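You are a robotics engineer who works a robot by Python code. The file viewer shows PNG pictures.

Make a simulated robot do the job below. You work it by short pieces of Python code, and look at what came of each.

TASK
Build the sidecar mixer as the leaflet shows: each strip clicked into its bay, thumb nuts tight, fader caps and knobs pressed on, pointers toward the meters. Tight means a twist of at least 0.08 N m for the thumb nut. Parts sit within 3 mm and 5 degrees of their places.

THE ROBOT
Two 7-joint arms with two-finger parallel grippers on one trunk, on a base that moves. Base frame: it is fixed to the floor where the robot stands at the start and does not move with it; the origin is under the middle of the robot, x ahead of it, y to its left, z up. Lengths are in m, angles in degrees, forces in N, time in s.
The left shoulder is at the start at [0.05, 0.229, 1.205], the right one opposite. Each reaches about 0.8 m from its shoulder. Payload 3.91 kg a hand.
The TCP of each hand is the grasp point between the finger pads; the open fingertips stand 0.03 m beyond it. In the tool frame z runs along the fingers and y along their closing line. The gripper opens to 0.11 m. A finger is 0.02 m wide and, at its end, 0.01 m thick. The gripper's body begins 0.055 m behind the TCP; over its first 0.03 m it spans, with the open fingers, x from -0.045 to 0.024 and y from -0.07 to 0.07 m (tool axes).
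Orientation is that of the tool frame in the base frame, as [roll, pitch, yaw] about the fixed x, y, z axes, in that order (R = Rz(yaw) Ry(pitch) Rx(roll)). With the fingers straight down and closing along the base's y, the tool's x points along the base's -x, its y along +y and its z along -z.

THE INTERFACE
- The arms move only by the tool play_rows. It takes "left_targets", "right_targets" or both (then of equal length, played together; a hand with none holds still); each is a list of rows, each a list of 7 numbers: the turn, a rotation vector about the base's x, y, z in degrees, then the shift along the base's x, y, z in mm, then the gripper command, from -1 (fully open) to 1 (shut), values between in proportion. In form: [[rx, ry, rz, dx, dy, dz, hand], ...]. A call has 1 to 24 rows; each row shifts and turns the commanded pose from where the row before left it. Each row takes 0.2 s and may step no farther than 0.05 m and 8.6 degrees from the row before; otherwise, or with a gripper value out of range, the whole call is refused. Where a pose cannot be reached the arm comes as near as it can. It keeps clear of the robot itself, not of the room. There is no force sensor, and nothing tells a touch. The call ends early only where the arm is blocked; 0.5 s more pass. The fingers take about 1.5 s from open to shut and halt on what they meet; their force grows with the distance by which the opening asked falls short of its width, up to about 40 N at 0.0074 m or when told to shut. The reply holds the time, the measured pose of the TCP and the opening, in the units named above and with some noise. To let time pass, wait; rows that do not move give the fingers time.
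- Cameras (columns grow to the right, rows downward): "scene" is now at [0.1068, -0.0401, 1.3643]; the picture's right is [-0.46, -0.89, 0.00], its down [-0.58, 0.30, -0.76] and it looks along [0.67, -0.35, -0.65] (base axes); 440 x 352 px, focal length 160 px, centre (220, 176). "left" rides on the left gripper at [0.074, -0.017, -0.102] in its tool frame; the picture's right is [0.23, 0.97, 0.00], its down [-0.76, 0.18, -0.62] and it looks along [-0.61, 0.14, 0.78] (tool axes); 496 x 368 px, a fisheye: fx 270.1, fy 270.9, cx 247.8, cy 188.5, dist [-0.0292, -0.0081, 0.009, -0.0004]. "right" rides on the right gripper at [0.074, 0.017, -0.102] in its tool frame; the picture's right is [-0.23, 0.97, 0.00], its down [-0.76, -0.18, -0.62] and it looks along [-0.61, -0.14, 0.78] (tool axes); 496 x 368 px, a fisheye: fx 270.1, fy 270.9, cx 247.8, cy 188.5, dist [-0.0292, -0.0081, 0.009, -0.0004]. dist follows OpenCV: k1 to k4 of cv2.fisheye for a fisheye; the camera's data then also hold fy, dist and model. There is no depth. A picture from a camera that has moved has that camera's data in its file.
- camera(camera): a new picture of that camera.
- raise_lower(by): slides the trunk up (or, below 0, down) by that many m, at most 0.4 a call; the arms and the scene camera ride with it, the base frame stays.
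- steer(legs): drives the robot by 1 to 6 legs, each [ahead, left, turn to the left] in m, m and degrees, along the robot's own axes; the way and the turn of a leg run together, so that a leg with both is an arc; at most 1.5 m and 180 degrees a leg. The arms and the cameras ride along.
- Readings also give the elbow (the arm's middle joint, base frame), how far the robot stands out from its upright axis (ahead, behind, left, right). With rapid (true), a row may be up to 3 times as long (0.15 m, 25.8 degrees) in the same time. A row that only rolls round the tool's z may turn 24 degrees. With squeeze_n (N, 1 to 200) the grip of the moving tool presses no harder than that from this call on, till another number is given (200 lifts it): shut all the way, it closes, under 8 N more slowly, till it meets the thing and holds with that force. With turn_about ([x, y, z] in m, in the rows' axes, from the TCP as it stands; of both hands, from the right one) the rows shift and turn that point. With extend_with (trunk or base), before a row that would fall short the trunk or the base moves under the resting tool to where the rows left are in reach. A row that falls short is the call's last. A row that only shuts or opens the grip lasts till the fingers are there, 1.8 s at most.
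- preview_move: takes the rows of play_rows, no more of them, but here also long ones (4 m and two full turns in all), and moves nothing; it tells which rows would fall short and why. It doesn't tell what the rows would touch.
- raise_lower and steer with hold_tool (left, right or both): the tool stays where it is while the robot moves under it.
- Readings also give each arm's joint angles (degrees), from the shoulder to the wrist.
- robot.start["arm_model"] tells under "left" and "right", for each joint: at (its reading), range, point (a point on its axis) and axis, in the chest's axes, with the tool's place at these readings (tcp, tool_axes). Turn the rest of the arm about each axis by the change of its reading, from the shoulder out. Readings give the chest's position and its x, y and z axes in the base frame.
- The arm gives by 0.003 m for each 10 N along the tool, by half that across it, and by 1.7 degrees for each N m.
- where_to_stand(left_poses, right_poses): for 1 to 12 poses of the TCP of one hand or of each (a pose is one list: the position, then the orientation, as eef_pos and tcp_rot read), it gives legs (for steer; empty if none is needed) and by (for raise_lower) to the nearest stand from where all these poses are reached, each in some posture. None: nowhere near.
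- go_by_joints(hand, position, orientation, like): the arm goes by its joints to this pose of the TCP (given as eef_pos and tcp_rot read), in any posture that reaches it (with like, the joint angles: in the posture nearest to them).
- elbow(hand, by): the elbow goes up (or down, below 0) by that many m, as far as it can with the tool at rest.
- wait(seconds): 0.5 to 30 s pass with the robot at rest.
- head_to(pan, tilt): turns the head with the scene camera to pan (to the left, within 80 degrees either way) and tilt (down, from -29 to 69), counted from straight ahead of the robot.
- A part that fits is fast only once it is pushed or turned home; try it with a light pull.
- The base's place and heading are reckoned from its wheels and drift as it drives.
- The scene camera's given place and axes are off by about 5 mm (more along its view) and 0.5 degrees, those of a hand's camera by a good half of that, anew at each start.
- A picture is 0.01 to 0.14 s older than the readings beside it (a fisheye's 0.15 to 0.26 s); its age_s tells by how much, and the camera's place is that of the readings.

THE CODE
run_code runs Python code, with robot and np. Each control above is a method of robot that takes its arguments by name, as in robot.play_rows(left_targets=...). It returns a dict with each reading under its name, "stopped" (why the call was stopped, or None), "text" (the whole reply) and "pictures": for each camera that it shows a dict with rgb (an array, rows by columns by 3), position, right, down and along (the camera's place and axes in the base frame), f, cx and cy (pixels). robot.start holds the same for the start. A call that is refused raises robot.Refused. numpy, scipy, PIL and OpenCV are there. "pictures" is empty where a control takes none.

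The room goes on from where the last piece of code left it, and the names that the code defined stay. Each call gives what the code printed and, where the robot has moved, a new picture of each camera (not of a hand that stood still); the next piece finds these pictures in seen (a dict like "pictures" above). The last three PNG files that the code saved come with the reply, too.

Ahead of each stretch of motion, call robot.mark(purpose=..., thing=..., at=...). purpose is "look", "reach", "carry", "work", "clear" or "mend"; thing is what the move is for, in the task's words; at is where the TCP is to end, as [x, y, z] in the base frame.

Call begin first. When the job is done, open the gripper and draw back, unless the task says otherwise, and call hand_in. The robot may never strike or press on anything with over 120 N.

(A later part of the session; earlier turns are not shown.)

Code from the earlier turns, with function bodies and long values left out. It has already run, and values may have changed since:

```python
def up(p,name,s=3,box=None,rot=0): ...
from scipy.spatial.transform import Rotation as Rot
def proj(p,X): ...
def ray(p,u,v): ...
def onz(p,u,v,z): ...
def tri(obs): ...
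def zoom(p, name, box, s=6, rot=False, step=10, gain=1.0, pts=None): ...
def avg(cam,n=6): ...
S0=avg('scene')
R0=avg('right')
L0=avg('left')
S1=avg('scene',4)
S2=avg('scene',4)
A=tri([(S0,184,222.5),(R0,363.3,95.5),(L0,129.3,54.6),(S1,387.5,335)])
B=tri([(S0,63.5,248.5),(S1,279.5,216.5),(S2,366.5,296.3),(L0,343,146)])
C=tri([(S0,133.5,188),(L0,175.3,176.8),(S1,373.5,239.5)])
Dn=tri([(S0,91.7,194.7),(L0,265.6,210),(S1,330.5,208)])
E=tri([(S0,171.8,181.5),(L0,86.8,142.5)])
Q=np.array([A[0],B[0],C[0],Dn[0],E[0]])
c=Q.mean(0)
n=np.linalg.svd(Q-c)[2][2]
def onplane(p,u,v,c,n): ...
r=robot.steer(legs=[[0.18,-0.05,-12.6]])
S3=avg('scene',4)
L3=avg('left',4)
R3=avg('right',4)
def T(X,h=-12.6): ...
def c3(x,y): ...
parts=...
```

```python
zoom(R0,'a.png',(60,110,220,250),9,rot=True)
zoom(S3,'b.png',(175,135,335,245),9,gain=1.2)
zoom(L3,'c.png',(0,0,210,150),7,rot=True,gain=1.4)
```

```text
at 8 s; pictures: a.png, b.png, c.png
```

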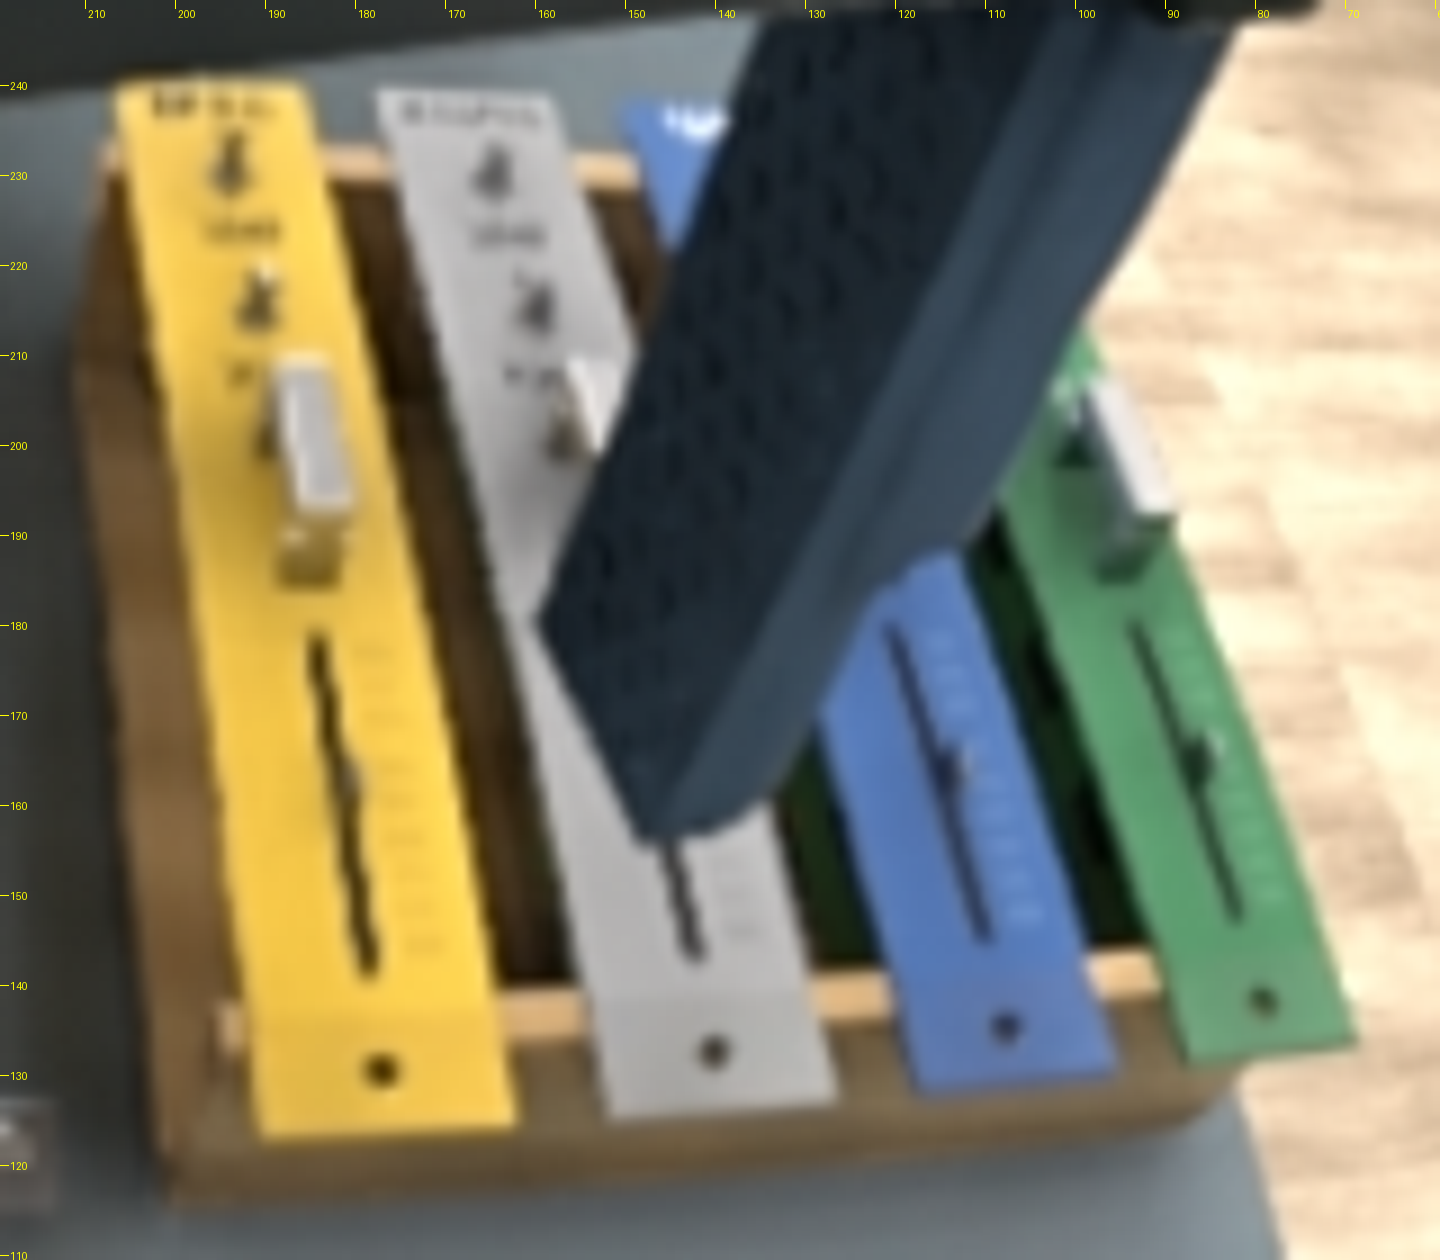

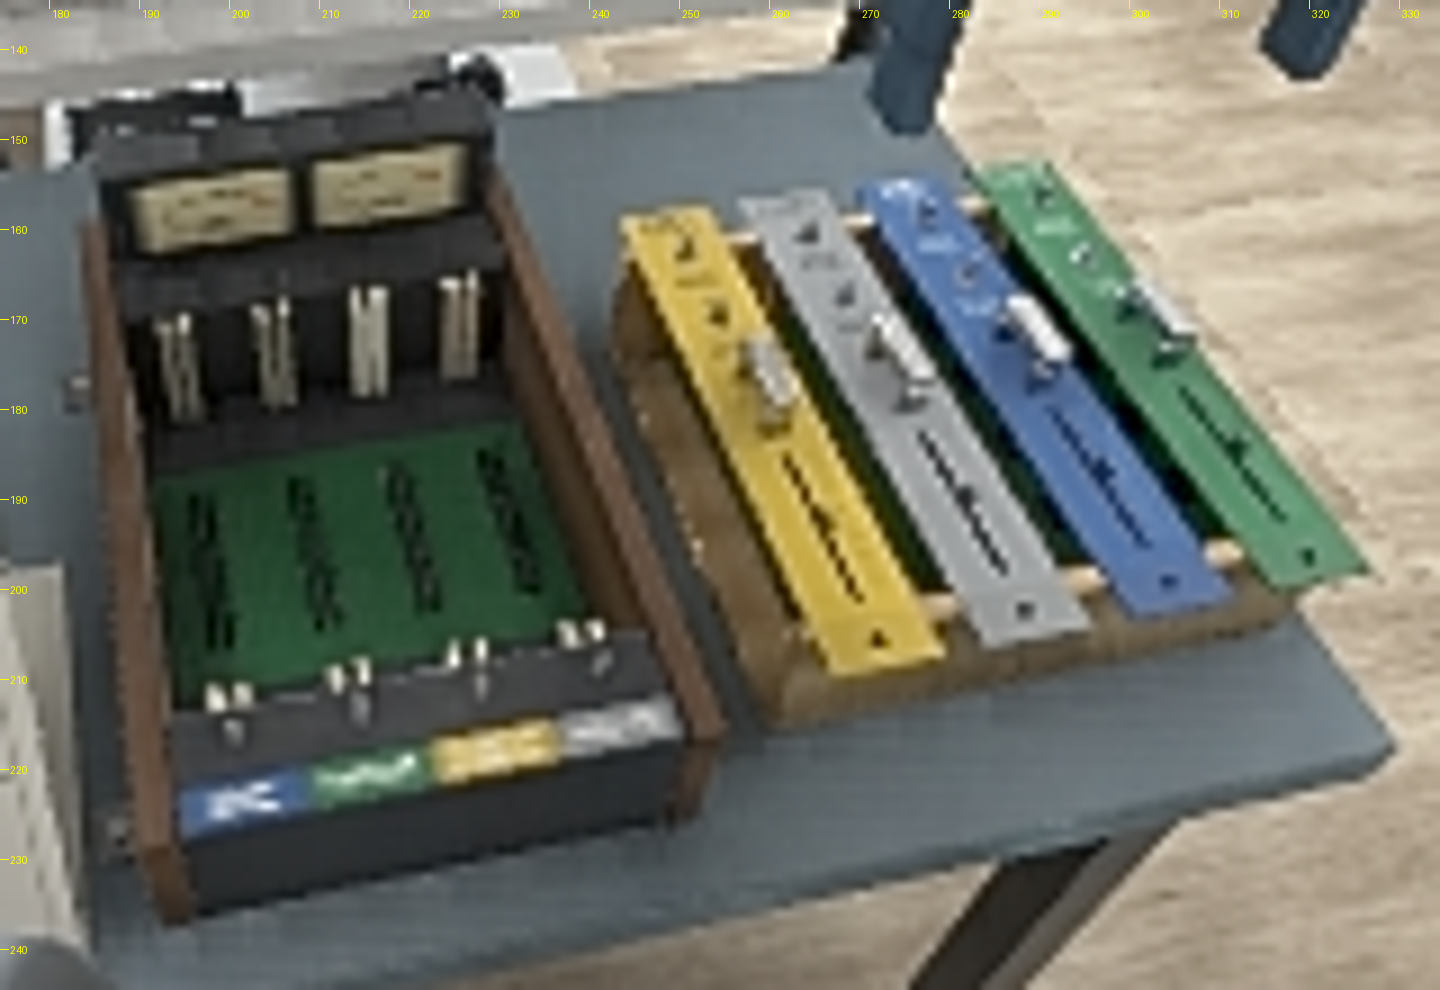

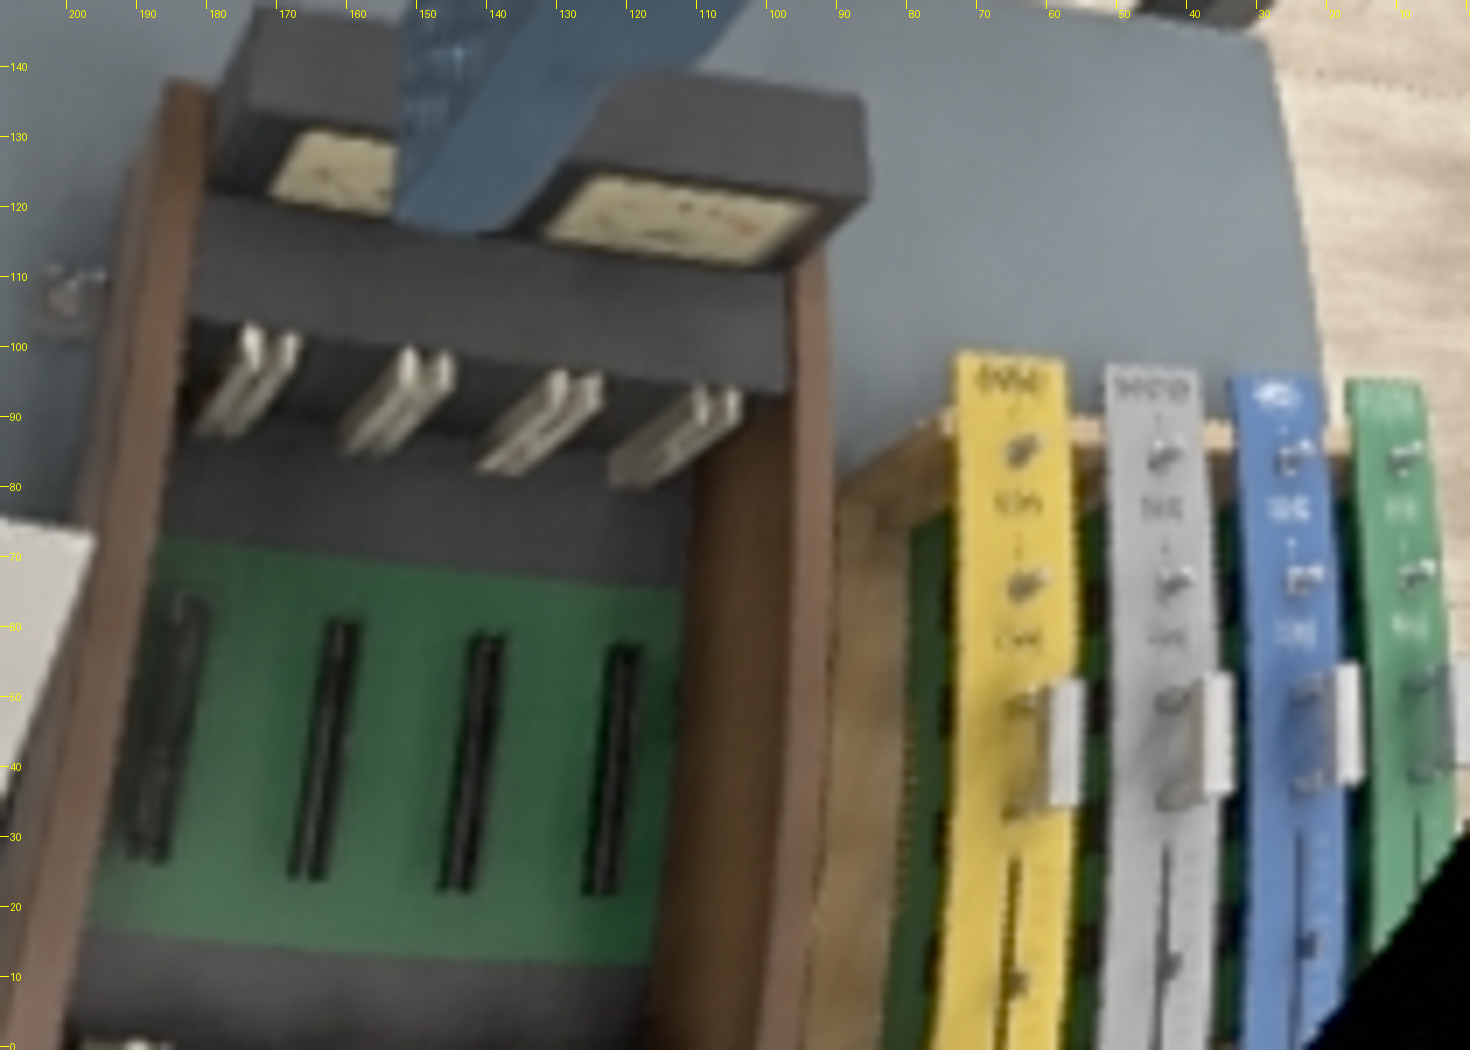

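```python
from scipy.optimize import least_squares
def z2p(box,s,rot):
    W=(box[2]-box[0])*s; H=(box[3]-box[1])*s
    def f(x,y):
        if rot: x=W-x; y=H-y
        return (box[0]+x/s-.5, box[1]+y/s-.5)
    return f
V={}  # name -> (pic,cam,stand)
for n_,p_,c_,s_ in [('S0',S0,'scene',0),('S1',S1,'scene',0),('R0',R0,'right',0),('L0',L0,'left',0),('S3',S3,'scene',1),('R3',R3,'right',1),('L3',L3,'left',1)]: V[n_]=(p_,c_,s_)
OBS=[]
def add(view,f,d,sig=0.5):
    for k,xy in d.items():
        OBS[:]=[o for o in OBS if not(o[0]==view and o[1]==k)]
        OBS.append((view,k,np.array(f(*xy)),sig))
add('R3',z2p((100,15,320,225),6,True),dict(yRL=(135,243),yRR=(290,215),yFL=(309,1183),yFR=(513,1137),yH=(398,1113),ySR=(315,747),ySF=(379,1036),yhRL=(248,523),yhRR=(298,520),yhFL=(270,668),yhFR=(320,664),
 mRL=(345,206),mRR=(499,179),mFL=(585,1119),mFR=(779,1065),mH=(671,1047),mSR=(569,692),mSF=(650,973),
 bRL=(555,168),bRR=(699,144),bFL=(855,1042),bFR=(1026,983),bH=(927,968),bSR=(811,631),bSF=(902,899),bhRL=(742,422),bhRR=(781,417),bhFL=(791,551),bhFR=(830,542),
 gRL=(751,132),gRR=(881,110),gFL=(1092,958),gFR=(1238,895),gH=(1152,885),gSR=(1024,566),gSF=(1127,819),ghRL=(962,368),ghRR=(997,365),ghFL=(1015,493),ghFR=(1049,487),tNR=(1237,1066)))
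add('R0',z2p((60,110,220,250),9,True),dict(yRL=(113,84),yRR=(304,84),yFL=(261,1138),yFR=(518,1127),yH=(381,1071),ySR=(317,632),ySF=(371,978),yhRL=(272,355),yhRR=(328,354),yhFL=(296,513),yhFR=(356,510),
 mRL=(374,88),mRR=(551,94),mFL=(609,1118),mFR=(839,1102),mH=(714,1052),mSF=(696,963),bRL=(615,101),bFL=(919,1094),bFR=(1119,1073),bH=(1006,1026),bSR=(891,625),bSF=(987,943),
 gFL=(1187,1064),gFR=(1359,1044),gH=(1263,1001),gSR=(1135,624),gSF=(1239,922),ghRL=(1086,381),ghRR=(1117,377),ghFL=(1141,517),ghFR=(1177,513)))
add('S3',z2p((175,135,335,245),9,False),dict(yRL=(620,217),yRR=(708,205),yFL=(830,675),yFR=(946,656),yH=(878,638),mRL=(737,201),mRR=(822,190),mFL=(983,648),mFR=(1091,629),mH=(1025,609),
 bRL=(853,187),bRR=(937,176),bFL=(1135,617),bFR=(1235,598),bH=(1168,581),gRL=(970,170),gRR=(1047,161),gFL=(1277,589),gFR=(1370,571),gH=(1308,555),tNR=(1394,746),
 lab2=(368,773),lab3=(495,749),lab4=(617,727),metRR=(463,142),metRb=(470,205),metLb=(143,255)))
add('L3',z2p((0,0,210,150),7,True),dict(yRL=(953,350),yRR=(1065,354),mRL=(1104,364),mRR=(1198,367),bRL=(1229,372),bRR=(1316,375),gRL=(1345,379),gRR=(1419,380),ySR=(1015,858),mSR=(1167,843),bSR=(1300,830),gSR=(1418,815),
 yhRL=(1048,682),yhRR=(1084,680),yhFL=(1050,806),yhFR=(1083,804),bhRL=(1335,665),bhRR=(1359,663),bhFL=(1337,784),bhFR=(1363,782),metRR=(818,204),metRb=(757,266),metLb=(268,197)))
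add('L3',z2p((0,0,210,150),7,True),dict(cF1=(148,861),cF2=(308,880),cF3=(455,891),cF4=(601,896),cR1=(190,595),cR2=(344,619),cR3=(489,633),cR4=(626,645),gR1=(271,338),gR4=(718,397)),0.8)
add('R0',z2p((200,70,420,260),7,True),dict(cF1=(697,719),cF2=(861,722),cF3=(1030,725),cF4=(1203,727),cR1=(737,477),cR2=(885,472),cR3=(1041,472),cR4=(1203,467),gF2=(797,795),gF3=(998,800),gF4=(1203,800),gF1=(606,793)),0.8)
add('R3',z2p((280,0,460,200),7,True),dict(cF1=(419,915),cF2=(575,906),cF3=(741,890),cF4=(921,871),cR1=(417,629),cR2=(565,610),cR4=(893,567),gF1=(305,1092),gF2=(477,1091),gF3=(666,1083),gF4=(875,1065),gR1=(335,335),gR4=(813,251),metRb=(824,94)),0.8)
add('R0',z2p((200,70,420,260),7,True),dict(lab2=(776,970),lab3=(985,973),lab4=(1203,975)))
add('R3',z2p((280,0,460,200),7,True),dict(lab2=(491,1283),lab3=(690,1281),lab4=(907,1269)))
add('S0',z2p((160,130,310,230),10,False),dict(yH=(954,595),mH=(1085,573),bH=(1214,545),gH=(1335,524),lab2=(503,712),lab3=(615,692),lab4=(726,671),tNR=(1438,708),yFL=(912,629),yFR=(1017,607),gFR=(1388,534),metRR=(576,215),metRb=(580,279),metLb=(288,322)))
add('L3',c3,dict(r1=(808,383),r2=(713,539),k4=(733,462),c4=(742,357),c3=(671,338),k1=(588,286),k3=(591,359)),0.8)
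add('R3',c3,dict(r1=(178,311),r2=(112,471),k4=(124,400),c4=(132,309),c3=(87,317),k1=(39,300),k3=(39,357)),0.8)
CAL={c:np.zeros(6) for c in ['left','right','scene']}
STAND={0:np.zeros(3),1:np.zeros(3)}; REF=1
def fix(p,cam,stand=None,cal=None,st=None):
    e=(cal or CAL)[cam]
    M=np.array([p['right'],p['down'],p['along']]).T
    U,_,Vt=np.linalg.svd(M); M=U@Vt
    pos=p['position']+M@e[3:]; M=M@Rot.from_rotvec(e[:3]).as_matrix()
    if stand is not None:
        s=(st or STAND)[stand]; Rz=Rot.from_rotvec([0,0,s[2]]).as_matrix(); pos=Rz@pos+[s[0],s[1],0]; M=Rz@M
    q=dict(p); q['position']=pos; q['right'],q['down'],q['along']=M.T; return q
PTS={}
def BA(verbose=True,extra=None):
    cnt={}
    for o in OBS: cnt.setdefault(o[1],[]).append(o)
    names=[k for k,v in cnt.items() if len(v)>=2]
    X0=np.array([tri([(fix(*V[o[0]]),*o[2]) for o in cnt[k]])[0] for k in names])
    sts=[s for s in STAND if s!=REF]; cams=list(CAL)
    byv={}
    for o in OBS:
        if o[1] in names: byv.setdefault(o[0],[]).append(o)
    byv={v:(np.array([names.index(o[1]) for o in l]),np.array([o[2] for o in l]),np.array([o[3] for o in l])) for v,l in byv.items()}
    def un(x):
        cal={c:x[6*i:6*i+6] for i,c in enumerate(cams)}; st={s:x[18+3*i:21+3*i] for i,s in enumerate(sts)}; st[REF]=np.zeros(3)
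        return cal,st,x[18+3*len(sts):].reshape(-1,3)
    def res(x):
        cal,st,X=un(x); r=[]
        for v,(i,uv,sg) in byv.items(): r.append(((proj(fix(*V[v],cal,st),X[i])-uv)/sg[:,None]).ravel())
        for c in cams: r.append(cal[c]/(np.array([.005]*3+[.003,.003,.005]) if c=='scene' else np.array([.003]*3+[.002,.002,.003])))
        for s in sts: r.append(st[s]/[.01,.01,.02])
        if extra: r.append(extra(cal,dict(zip(names,X))))
        return np.concatenate(r)
    x0=np.concatenate([CAL[c] for c in cams]+[STAND[s] for s in sts]+[X0.ravel()])
    s=least_squares(res,x0,x_scale=.001,loss='soft_l1',f_scale=2)
    cal,st,X=un(s.x); CAL.update(cal); STAND.update(st); PTS.update(dict(zip(names,X)))
    sd=np.sqrt(np.diag(np.linalg.inv(s.jac.T@s.jac)))
    if verbose:
        for i,c in enumerate(cams): print(c,np.degrees(cal[c][:3]).round(2),(cal[c][3:]*1e3).round(1),'+-',np.degrees(sd[6*i:6*i+3]).round(2),(sd[6*i+3:6*i+6]*1e3).round(1))
        print(st)
        for v,(i,uv,sg) in byv.items():
            e=proj(fix(*V[v]),X[i])-uv; print(v,'rms',np.sqrt((e**2).mean()).round(2),[(names[j],ee.round(1).tolist()) for j,ee in zip(i,e) if np.abs(ee).max()>1.2])
BA()
np.set_printoptions(suppress=True,linewidth=160)
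for k,X in PTS.items(): print(k,T(X)*1000)
```

```text
left [ 0.01 -0.06 -0.02] [ 0.9  0.5 -3.3] +- [0.15 0.15 0.12] [1.7 1.7 2.4]
right [0.28 0.24 0.06] [-0.3 -0.3  1.4] +- [0.15 0.16 0.11] [1.7 1.5 2.3]
scene [-0.03  0.43 -0.04] [ 3.3 -0.5  2.7] +- [0.17 0.21 0.15] [2.4 2.2 2.3]
{0: array([ 0.00238227,  0.00229877, -0.00668204]), 1: array([0., 0., 0.])}
R3 rms 0.19 []
R0 rms 0.28 [('cR4', [-0.2, -1.3])]
S3 rms 0.2 []
L3 rms 0.26 []
S0 rms 0.19 []
yRL [ 797.5 -276.3  868.2]
yRR [ 797.5 -322.6  868.6]
yFL [ 532.9 -272.9  868.1]
yFR [ 532.7 -319.3  867.4]
yH [ 544.3 -295.9  869.1]
ySR [ 636.1 -297.2  870.6]
ySF [ 563.1 -296.3  868.3]
yhRL [ 686.7 -292.5  893.1]
yhRR [ 685.  -304.1  894.7]
yhFL [ 648.2 -291.   893.7]
yhFR [ 646.8 -302.4  895.2]
mRL [ 794.7 -338.6  870.4]
mRR [ 796.1 -385.2  868.3]
mFL [ 532.7 -335.8  867.9]
mFR [ 532.  -381.7  867.2]
mH [ 543.7 -358.7  868.7]
mSR [ 636.1 -360.2  869. ]
mSF [ 562.3 -359.3  867.9]
bRL [ 796.3 -402.6  867. ]
bRR [ 795.8 -449.   866.4]
bFL [ 531.9 -399.9  867.1]
bFR [ 530.9 -444.1  868.2]
bH [ 543.1 -421.5  869. ]
bSR [ 635.4 -423.3  869. ]
bSF [ 561.4 -422.   868.5]
bhRL [ 685.  -417.9  893.1]
bhRR [ 683.7 -428.   894.4]
bhFL [ 647.  -417.2  893.4]
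bhFR [ 645.4 -426.2  896.9]
gRL [ 795.1 -465.9  867.4]
gRR [ 795.6 -511.9  865.7]
gFL [ 530.9 -462.3  867.7]
gFR [ 530.7 -506.9  867.3]
gH [ 542.1 -484.4  868.8]
gSR [ 635.1 -486.4  868.3]
gSF [ 560.9 -485.6  867.5]
ghRL [ 687.9 -485.   887. ]
ghRR [ 684.1 -491.6  892. ]
ghFL [ 648.  -482.5  888.6]
ghFR [ 645.3 -489.6  892.9]
tNR [ 486.5 -529.4  790.7]
lab2 [534.  -93.  865.4]
lab3 [ 533.5 -139.7  865.6]
lab4 [ 532.6 -186.6  865.8]
metRR [ 816.9 -198.4  915.3]
metRb [ 814.6 -198.3  876.9]
metLb [817.  -42.7 875.1]
cF1 [636.6 -48.  804.9]
cF2 [635.6 -95.1 805.2]
cF3 [ 635.4 -141.   803.8]
cF4 [ 634.6 -188.   803.8]
cR1 [718.5 -48.5 806.7]
cR2 [717.  -95.6 808.6]
cR3 [ 715.5 -141.2  811. ]
cR4 [ 715.8 -189.4  808.2]
gR1 [778.5 -50.  864.7]
gR4 [ 776.8 -189.8  864.2]
gF2 [577.3 -94.2 865.6]
gF3 [ 576.3 -140.7  865.9]
gF4 [ 575.9 -187.1  865.8]
gF1 [578.3 -46.8 863.8]
r1 [906.8  77.4 804.3]
r2 [766.4 119.2 804.8]
k4 [828.5 119.1 804.6]
c4 [918.6 132.3 806.1]
c3 [924.3 192.2 804.8]
k1 [960.6 276.  804.6]
k3 [891.9 250.  803.3]
at 8 s; pictures: none, as the robot has not moved
```

```python
H0=-13.35
def Rz(d): return Rot.from_euler('z',d,degrees=True)
def T(X): return Rz(-H0).apply(np.asarray(X,float))
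def W(X): return Rz(H0).apply(np.asarray(X,float))
def DOWN(psi): return Rot.from_euler('xyz',[180,0,psi+H0],degrees=True)   # psi: direction of tool x (camera side) in bench frame
def G(w): return float(np.clip(1-w/0.055,-1,1))
ST=dict(r)
def upd(r):
    ST.update({k:v for k,v in r.items() if k not in('pictures',)}); return r
def pose(h): return np.array(ST[h+'_eef_pos']),Rot.from_euler('xyz',ST[h+'_tcp_rot'],degrees=True)
def show(h):
    p,R=pose(h); e=(Rz(-H0)*R).as_euler('xyz',degrees=True)
    print(h,'T',(T(p)*1e3).round(1),'rot',e.round(1),'open',ST[h+'_opening'],'q',ST[h+'_joint angles'],'elb',(T(ST[h+'_elbow'])*1e3).round(0),'t',ST['time'],'stop',ST['stopped'])
for k in ['bH','bSR','gH','gSR','yH','mH','gF1','gF2','gF3','gF4','gR1','gR4','lab2','lab3','lab4']: print(k,(T(PTS[k])*1e3).round(1))
p,R=pose('right')
for tgt in [(0.670,-0.414,0.902),(0.670,-0.477,0.902),(0.677,-0.04,0.99)]:
    d=(W(tgt)-p)*1e3
    print(robot.preview_move(right_targets=[[0,0,0,*d,0.3]])['text'])
print(robot.where_to_stand(left_poses=[[*W((0.96,0.29,0.825)),180,0,H0],[*W((0.56,-0.18,0.90)),180,0,H0],[*W((0.78,-0.18,0.90)),180,0,H0]]))
```

```text
bH [ 548.6 -414.4  869. ]
bSR [ 640.9 -414.9  869. ]
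gH [ 548.4 -477.3  868.8]
gSR [ 641.4 -478.   868.3]
yH [ 548.2 -288.7  869.1]
mH [ 548.4 -351.6  868.7]
gF1 [578.8 -39.3 863.8]
gF2 [578.5 -86.7 865.6]
gF3 [ 578.1 -133.1  865.9]
gF4 [ 578.3 -179.5  865.8]
gR1 [779.1 -39.8 864.7]
gR4 [ 779.2 -179.6  864.2]
lab2 [535.2 -86.  865.4]
lab3 [ 535.2 -132.7  865.6]
lab4 [ 535.  -179.6  865.8]
every row is in reach
every row is in reach
right hand would fall short: row 1 (row 1: joint 1, 2 at its end (1 is at the shoulder); short by 0.139 m and 0.0 degrees; another posture of the arm reaches the last pose; with extend_with the robot looks for a place from which the rows are in reach)
{'stopped': None, 'text': 'legs: [[0.075, 0.15, 0.0], [0.0, 0.0, -60.0]]\nby: -0.1', 'legs': [[0.075, 0.15, 0.0], [0.0, 0.0, -60.0]], 'by': -0.1, 'pictures': {}}
at 8 s; pictures: scene
```

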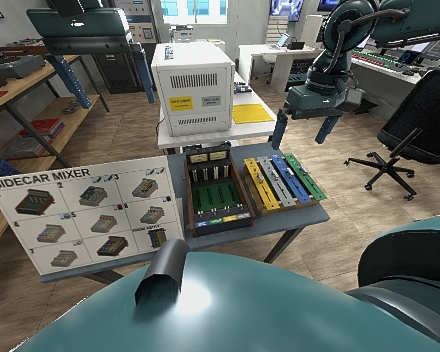

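```python
AM=robot.start['arm_model']
def fk(h,q):
    m=AM[h]; R=np.eye(3); t=np.zeros(3); P=[];Ax=[]
    for i in range(7):
        a=np.array(m['axis'][i]); a=a/np.linalg.norm(a); p=np.array(m['point'][i])
        P.append(R@p+t); Ax.append(R@a)
        Ri=Rot.from_rotvec(a*np.radians(q[i]-m['at'][i])).as_matrix()
        t=R@(p-Ri@p)+t; R=R@Ri
    return R@np.array(m['tcp'])+t, R@np.array(m['tool_axes']).T, np.array(P), np.array(Ax)
def chest(): return np.array(ST['chest position']),np.array(ST['chest axes']).T
def ik(h,pos,R,q0,ch=None,wq=0.0,it=60):
    c,A=ch or chest(); pc=A.T@(pos-c); Rc=A.T@R.as_matrix(); q=np.array(q0,float); rg=np.array(AM[h]['range'])
    for i in range(it):
        p,M,P,Ax=fk(h,q); e=np.r_[pc-p,0.3*Rot.from_matrix(Rc@M.T).as_rotvec()]
        if np.linalg.norm(e)<1e-5: break
        J=np.vstack([np.cross(Ax,p-P).T,0.3*Ax.T])
        dq=J.T@np.linalg.solve(J@J.T+1e-4*np.eye(6),e); dq=np.degrees(dq); dq*=min(1,15/np.abs(dq).max())
        q=np.clip(q+dq,rg[:,0],rg[:,1])
    return q,np.linalg.norm(e),(P@A.T+c)
c,A=chest()
for h in ['left','right']:
    p,M,P,Ax=fk(h,ST[h+'_joint angles']); print(h,(A@p+c-ST[h+'_eef_pos']).round(4),(A@P[3]+c).round(3),ST[h+'_elbow'])
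for psi in (180,0):
  for q0 in ([60,40,-60,90,-60,80,0],[60,30,-30,90,-20,60,-150]):
    print('psi',psi); q=q0
    for tgt in [(0.670,-0.415,0.95),(0.670,-0.415,0.902),(0.670,-0.478,0.902),(0.677,-0.04,1.0),(0.677,-0.04,0.9)]:
        q,e,P=ik('right',W(tgt),DOWN(psi),q); print(tgt,q.round(0),round(e,4),T(P[3]).round(3))
```

```text
left [ 0.0004 -0.0004  0.0018] [0.55  0.195 1.343] [0.5473, 0.1995, 1.3421]
right [-0.0003 -0.0006  0.0007] [ 0.223 -0.546  1.393] [0.2241, -0.5448, 1.3922]
psi 180
(0.67, -0.415, 0.95) [  64.   62.  -66.   88. -102.   91. -156.] 0.0 [ 0.388 -0.52   1.141]
(0.67, -0.415, 0.902) [  60.   60.  -68.   86. -104.   84. -157.] 0.0 [ 0.389 -0.516  1.126]
(0.67, -0.478, 0.902) [  59.   64.  -67.   78. -102.   83. -167.] 0.0 [ 0.376 -0.525  1.134]
(0.677, -0.04, 1.0) [  75.   12.  -71.   81. -108.  103. -115.] 0.0 [ 0.536 -0.299  1.13 ]
(0.677, -0.04, 0.9) [  66.   11.  -76.   77. -115.   93. -118.] 0.0 [ 0.522 -0.297  1.085]
psi 180
(0.67, -0.415, 0.95) [  62.   61.  -63.   88. -103.   91. -156.] 0.0 [ 0.388 -0.519  1.137]
(0.67, -0.415, 0.902) [  58.   60.  -65.   86. -105.   85. -157.] 0.0 [ 0.388 -0.515  1.122]
(0.67, -0.478, 0.902) [  58.   63.  -64.   78. -103.   84. -167.] 0.0 [ 0.375 -0.524  1.13 ]
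(0.677, -0.04, 1.0) [  73.   11.  -69.   81. -109.  104. -115.] 0.0 [ 0.535 -0.297  1.124]
(0.677, -0.04, 0.9) [  65.   11.  -75.   77. -116.   94. -118.] 0.0 [ 0.52  -0.296  1.08 ]
psi 0
(0.67, -0.415, 0.95) [ 69.  63. -73.  89. -99.  88.  25.] 0.0 [ 0.389 -0.522  1.154]
(0.67, -0.415, 0.902) [  65.   61.  -75.   86. -101.   82.   24.] 0.0 [ 0.391 -0.518  1.139]
(0.67, -0.478, 0.902) [ 64.  64. -74.  78. -99.  80.  13.] 0.0 [ 0.378 -0.527  1.145]
(0.677, -0.04, 1.0) [  78.   13.  -76.   81. -104.   99.   66.] 0.0 [ 0.539 -0.304  1.146]
(0.677, -0.04, 0.9) [  69.   12.  -81.   77. -110.   89.   64.] 0.0 [ 0.527 -0.3    1.1  ]
psi 0
(0.67, -0.415, 0.95) [  74.   15.  -29.    4.  -33.  115. -172.] 0.9681 [ 0.519 -0.346  1.109]
(0.67, -0.415, 0.902) [  82.   12.  -39.    2.  -51.  115. -172.] 0.9804 [ 0.534 -0.331  1.15 ]
(0.67, -0.478, 0.902) [  62.   64.  -71.   78. -100.   81.   13.] 0.0 [ 0.377 -0.526  1.14 ]
(0.677, -0.04, 1.0) [  77.   12.  -74.   81. -105.  101.   66.] 0.0 [ 0.538 -0.302  1.139]
(0.677, -0.04, 0.9) [  68.   12.  -79.   77. -112.   91.   63.] 0.0 [ 0.525 -0.299  1.094]
at 8 s; pictures: none, as the robot has not moved
```

```python
def eul(R): return R.as_euler('xyz',degrees=True).tolist()
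def jpath(h,q1):
    q0=np.array(ST[h+'_joint angles']); c,A=chest()
    for s in np.linspace(0,1,6):
        p,M,P,Ax=fk(h,q0+s*(q1-q0)); print(' ',T(A@p+c).round(3),T(A@M[:,2]).round(2),T(A@P[3]+c).round(3))
ql,e,P=ik('left',W((0.69,0.22,1.21)),DOWN(0),[112,40,-90,80,-66,105,40]); print(ql.round(),e); jpath('left',ql)
qr,e,P=ik('right',W((0.672,-0.415,1.00)),DOWN(0),[72,63,-73,89,-99,92,25]); print(qr.round(),e); jpath('right',qr)
```

```text
[115.  41. -93.  80. -73. 107.  40.] 4.3249132205333023e-08
  [0.655 0.081 1.24 ] [ 0. -0. -1.] [0.49  0.317 1.343]
  [0.666 0.108 1.236] [ 0. -0. -1.] [0.486 0.332 1.337]
  [0.675 0.135 1.231] [ 0.01 -0.   -1.  ] [0.481 0.348 1.33 ]
  [0.682 0.163 1.225] [ 0.01 -0.   -1.  ] [0.475 0.363 1.323]
  [0.687 0.191 1.218] [ 0. -0. -1.] [0.468 0.377 1.316]
  [0.69 0.22 1.21] [-0.  0. -1.] [0.46  0.391 1.309]
[ 74.  63. -71.  89. -97.  94.  25.] 4.2850702214437e-06
  [ 0.579 -0.305  1.137] [-0.  0. -1.] [ 0.343 -0.479  1.393]
  [ 0.577 -0.43   1.148] [ 0.11  0.02 -0.99] [ 0.271 -0.527  1.352]
  [ 0.563 -0.501  1.108] [ 0.14  0.09 -0.99] [ 0.239 -0.557  1.281]
  [ 0.575 -0.507  1.045] [ 0.1   0.17 -0.98] [ 0.257 -0.566  1.209]
  [ 0.617 -0.467  1.001] [ 0.03  0.16 -0.99] [ 0.316 -0.554  1.166]
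  [ 0.672 -0.415  1.   ] [-0.  0. -1.] [ 0.392 -0.523  1.169]
at 8 s; pictures: none, as the robot has not moved
```

```python
robot.mark(purpose='clear',thing='left hand, to wait over the small parts',at=W((0.69,0.22,1.21)).tolist())
upd(robot.go_by_joints(hand='left',position=W((0.69,0.22,1.21)).tolist(),orientation=eul(DOWN(0)),like=ql.tolist())); show('left')
robot.mark(purpose='reach',thing='blue MIC strip',at=W((0.672,-0.415,0.902)).tolist())
upd(robot.go_by_joints(hand='right',position=W((0.672,-0.415,1.00)).tolist(),orientation=eul(DOWN(0)),like=qr.tolist())); show('right')
L4=avg('left',5);R4=avg('right',5)
V['L4']=(L4,'left',1);V['R4']=(R4,'right',1)
zoom(L4,'a.png',(0,0,496,280),3,step=20,gain=1.3)
zoom(R4,'b.png',(0,0,496,280),3,step=20,pts=None)
```

```text
left T [ 689.8  218.2 1210.4] rot [179.9  -0.2  -0. ] open 0.11 q [117.1, 40.7, -95.7, 79.6, -71.8, 105.2, 40.2] elb [ 457.  390. 1316.] t 11.9 stop None
right T [ 672.2 -416.1 1000.3] rot [180.   0.   0.] open 0.1099 q [74.9, 63.0, -71.2, 88.9, -97.0, 95.1, 24.5] elb [ 392. -521. 1167.] t 15.8 stop None
at 16 s; pictures: scene, right, left, a.png, b.png
```

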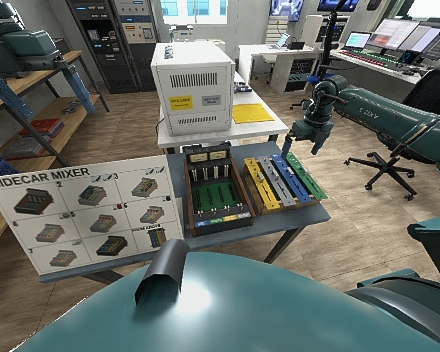

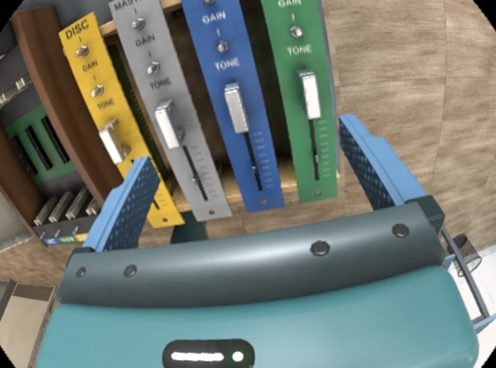

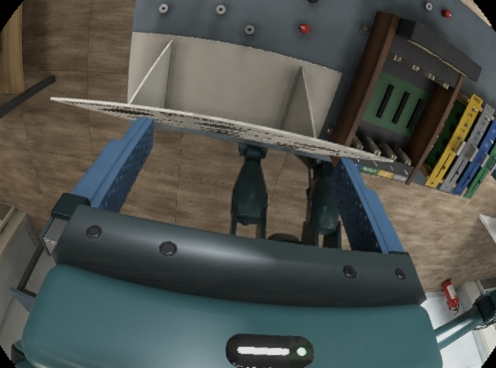

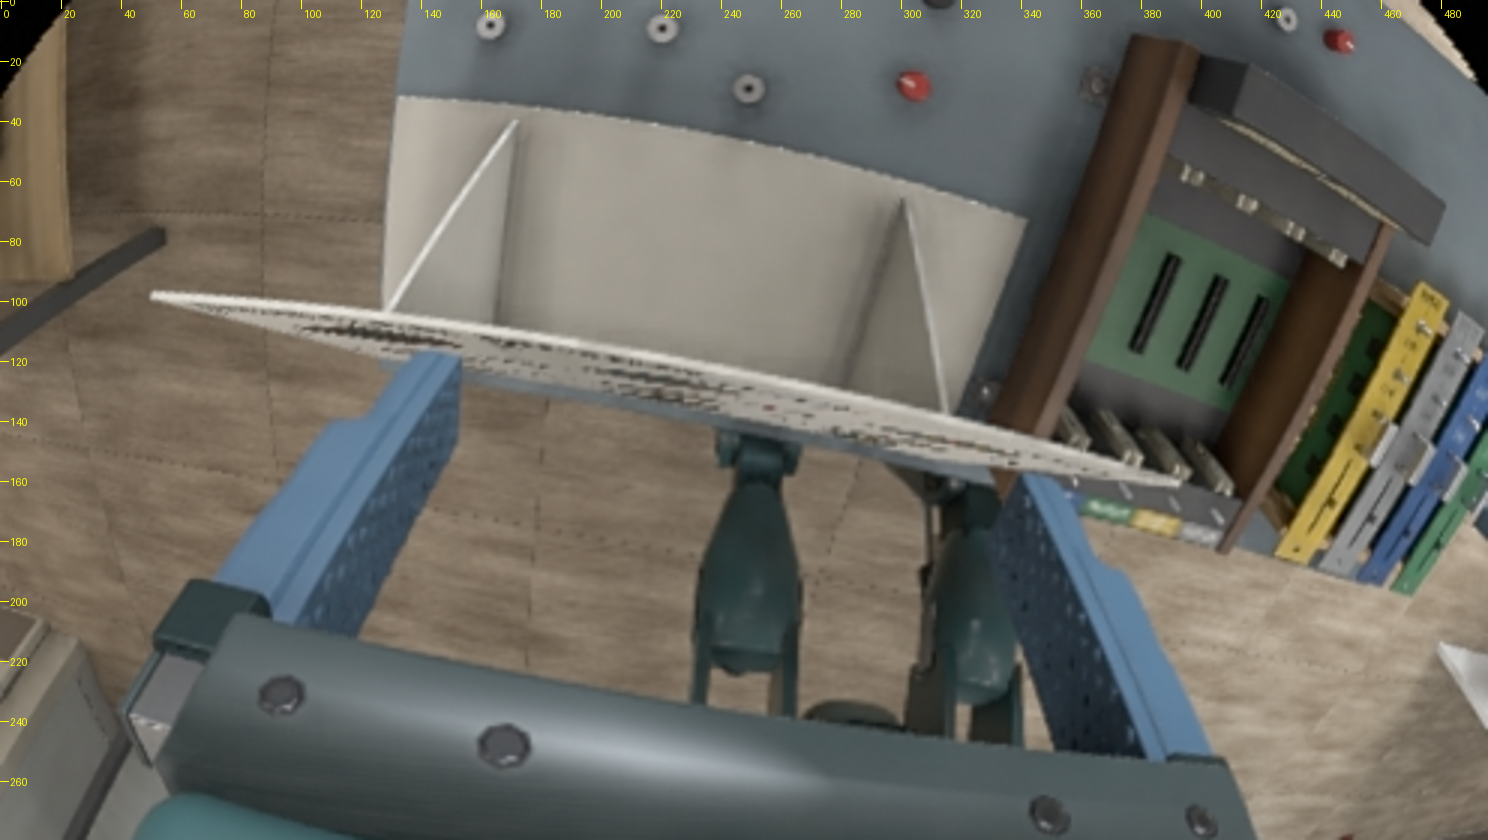

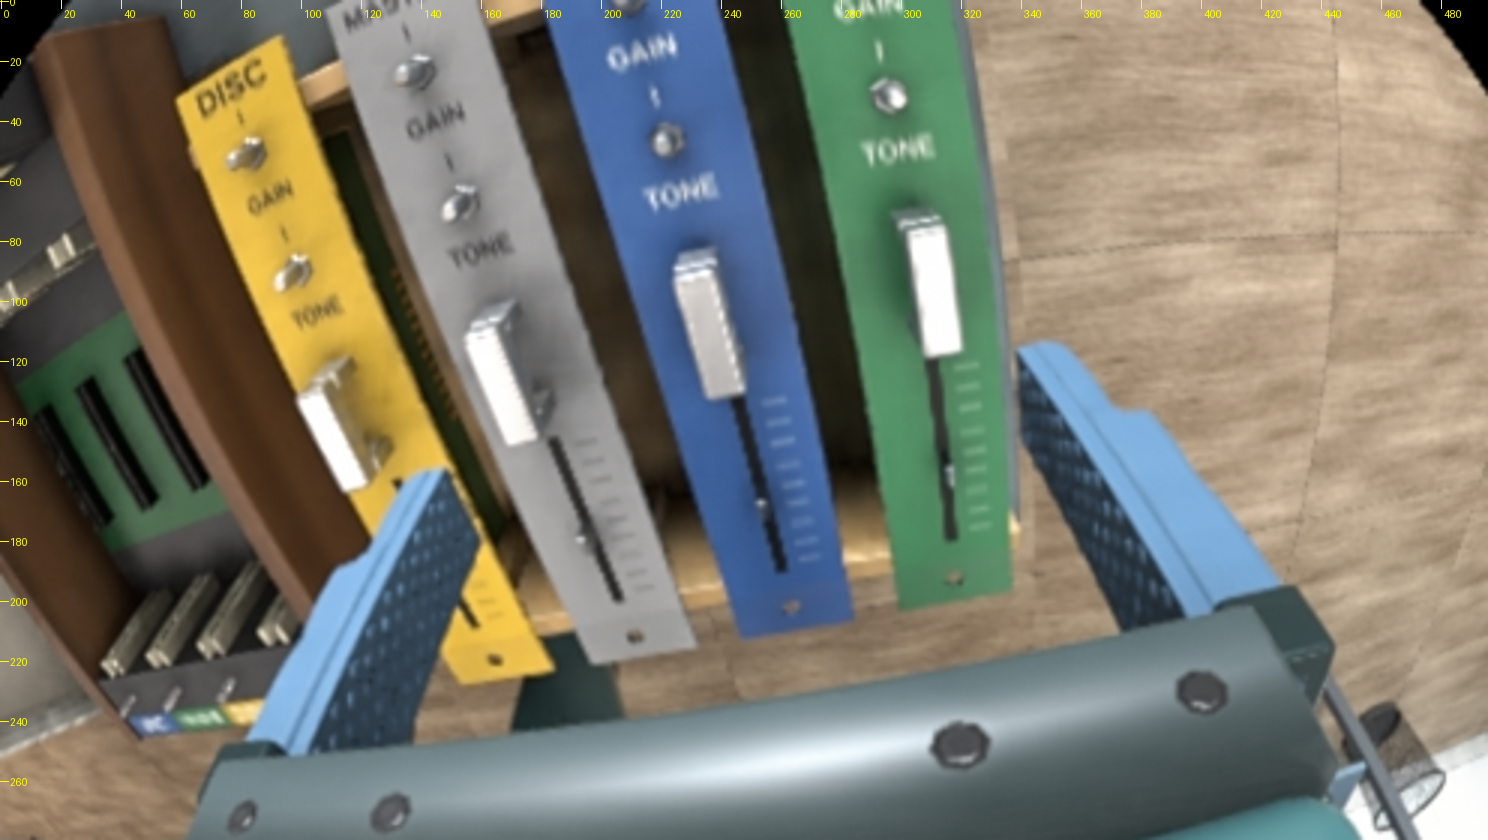

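```python
zoom(R4,'a.png',(170,0,350,220),6)
zoom(R4,'b.png',(0,0,200,250),5,gain=1.3)
zoom(L4,'c.png',(340,0,496,200),7,gain=1.3)
```

```text
at 16 s; pictures: a.png, b.png, c.png
```

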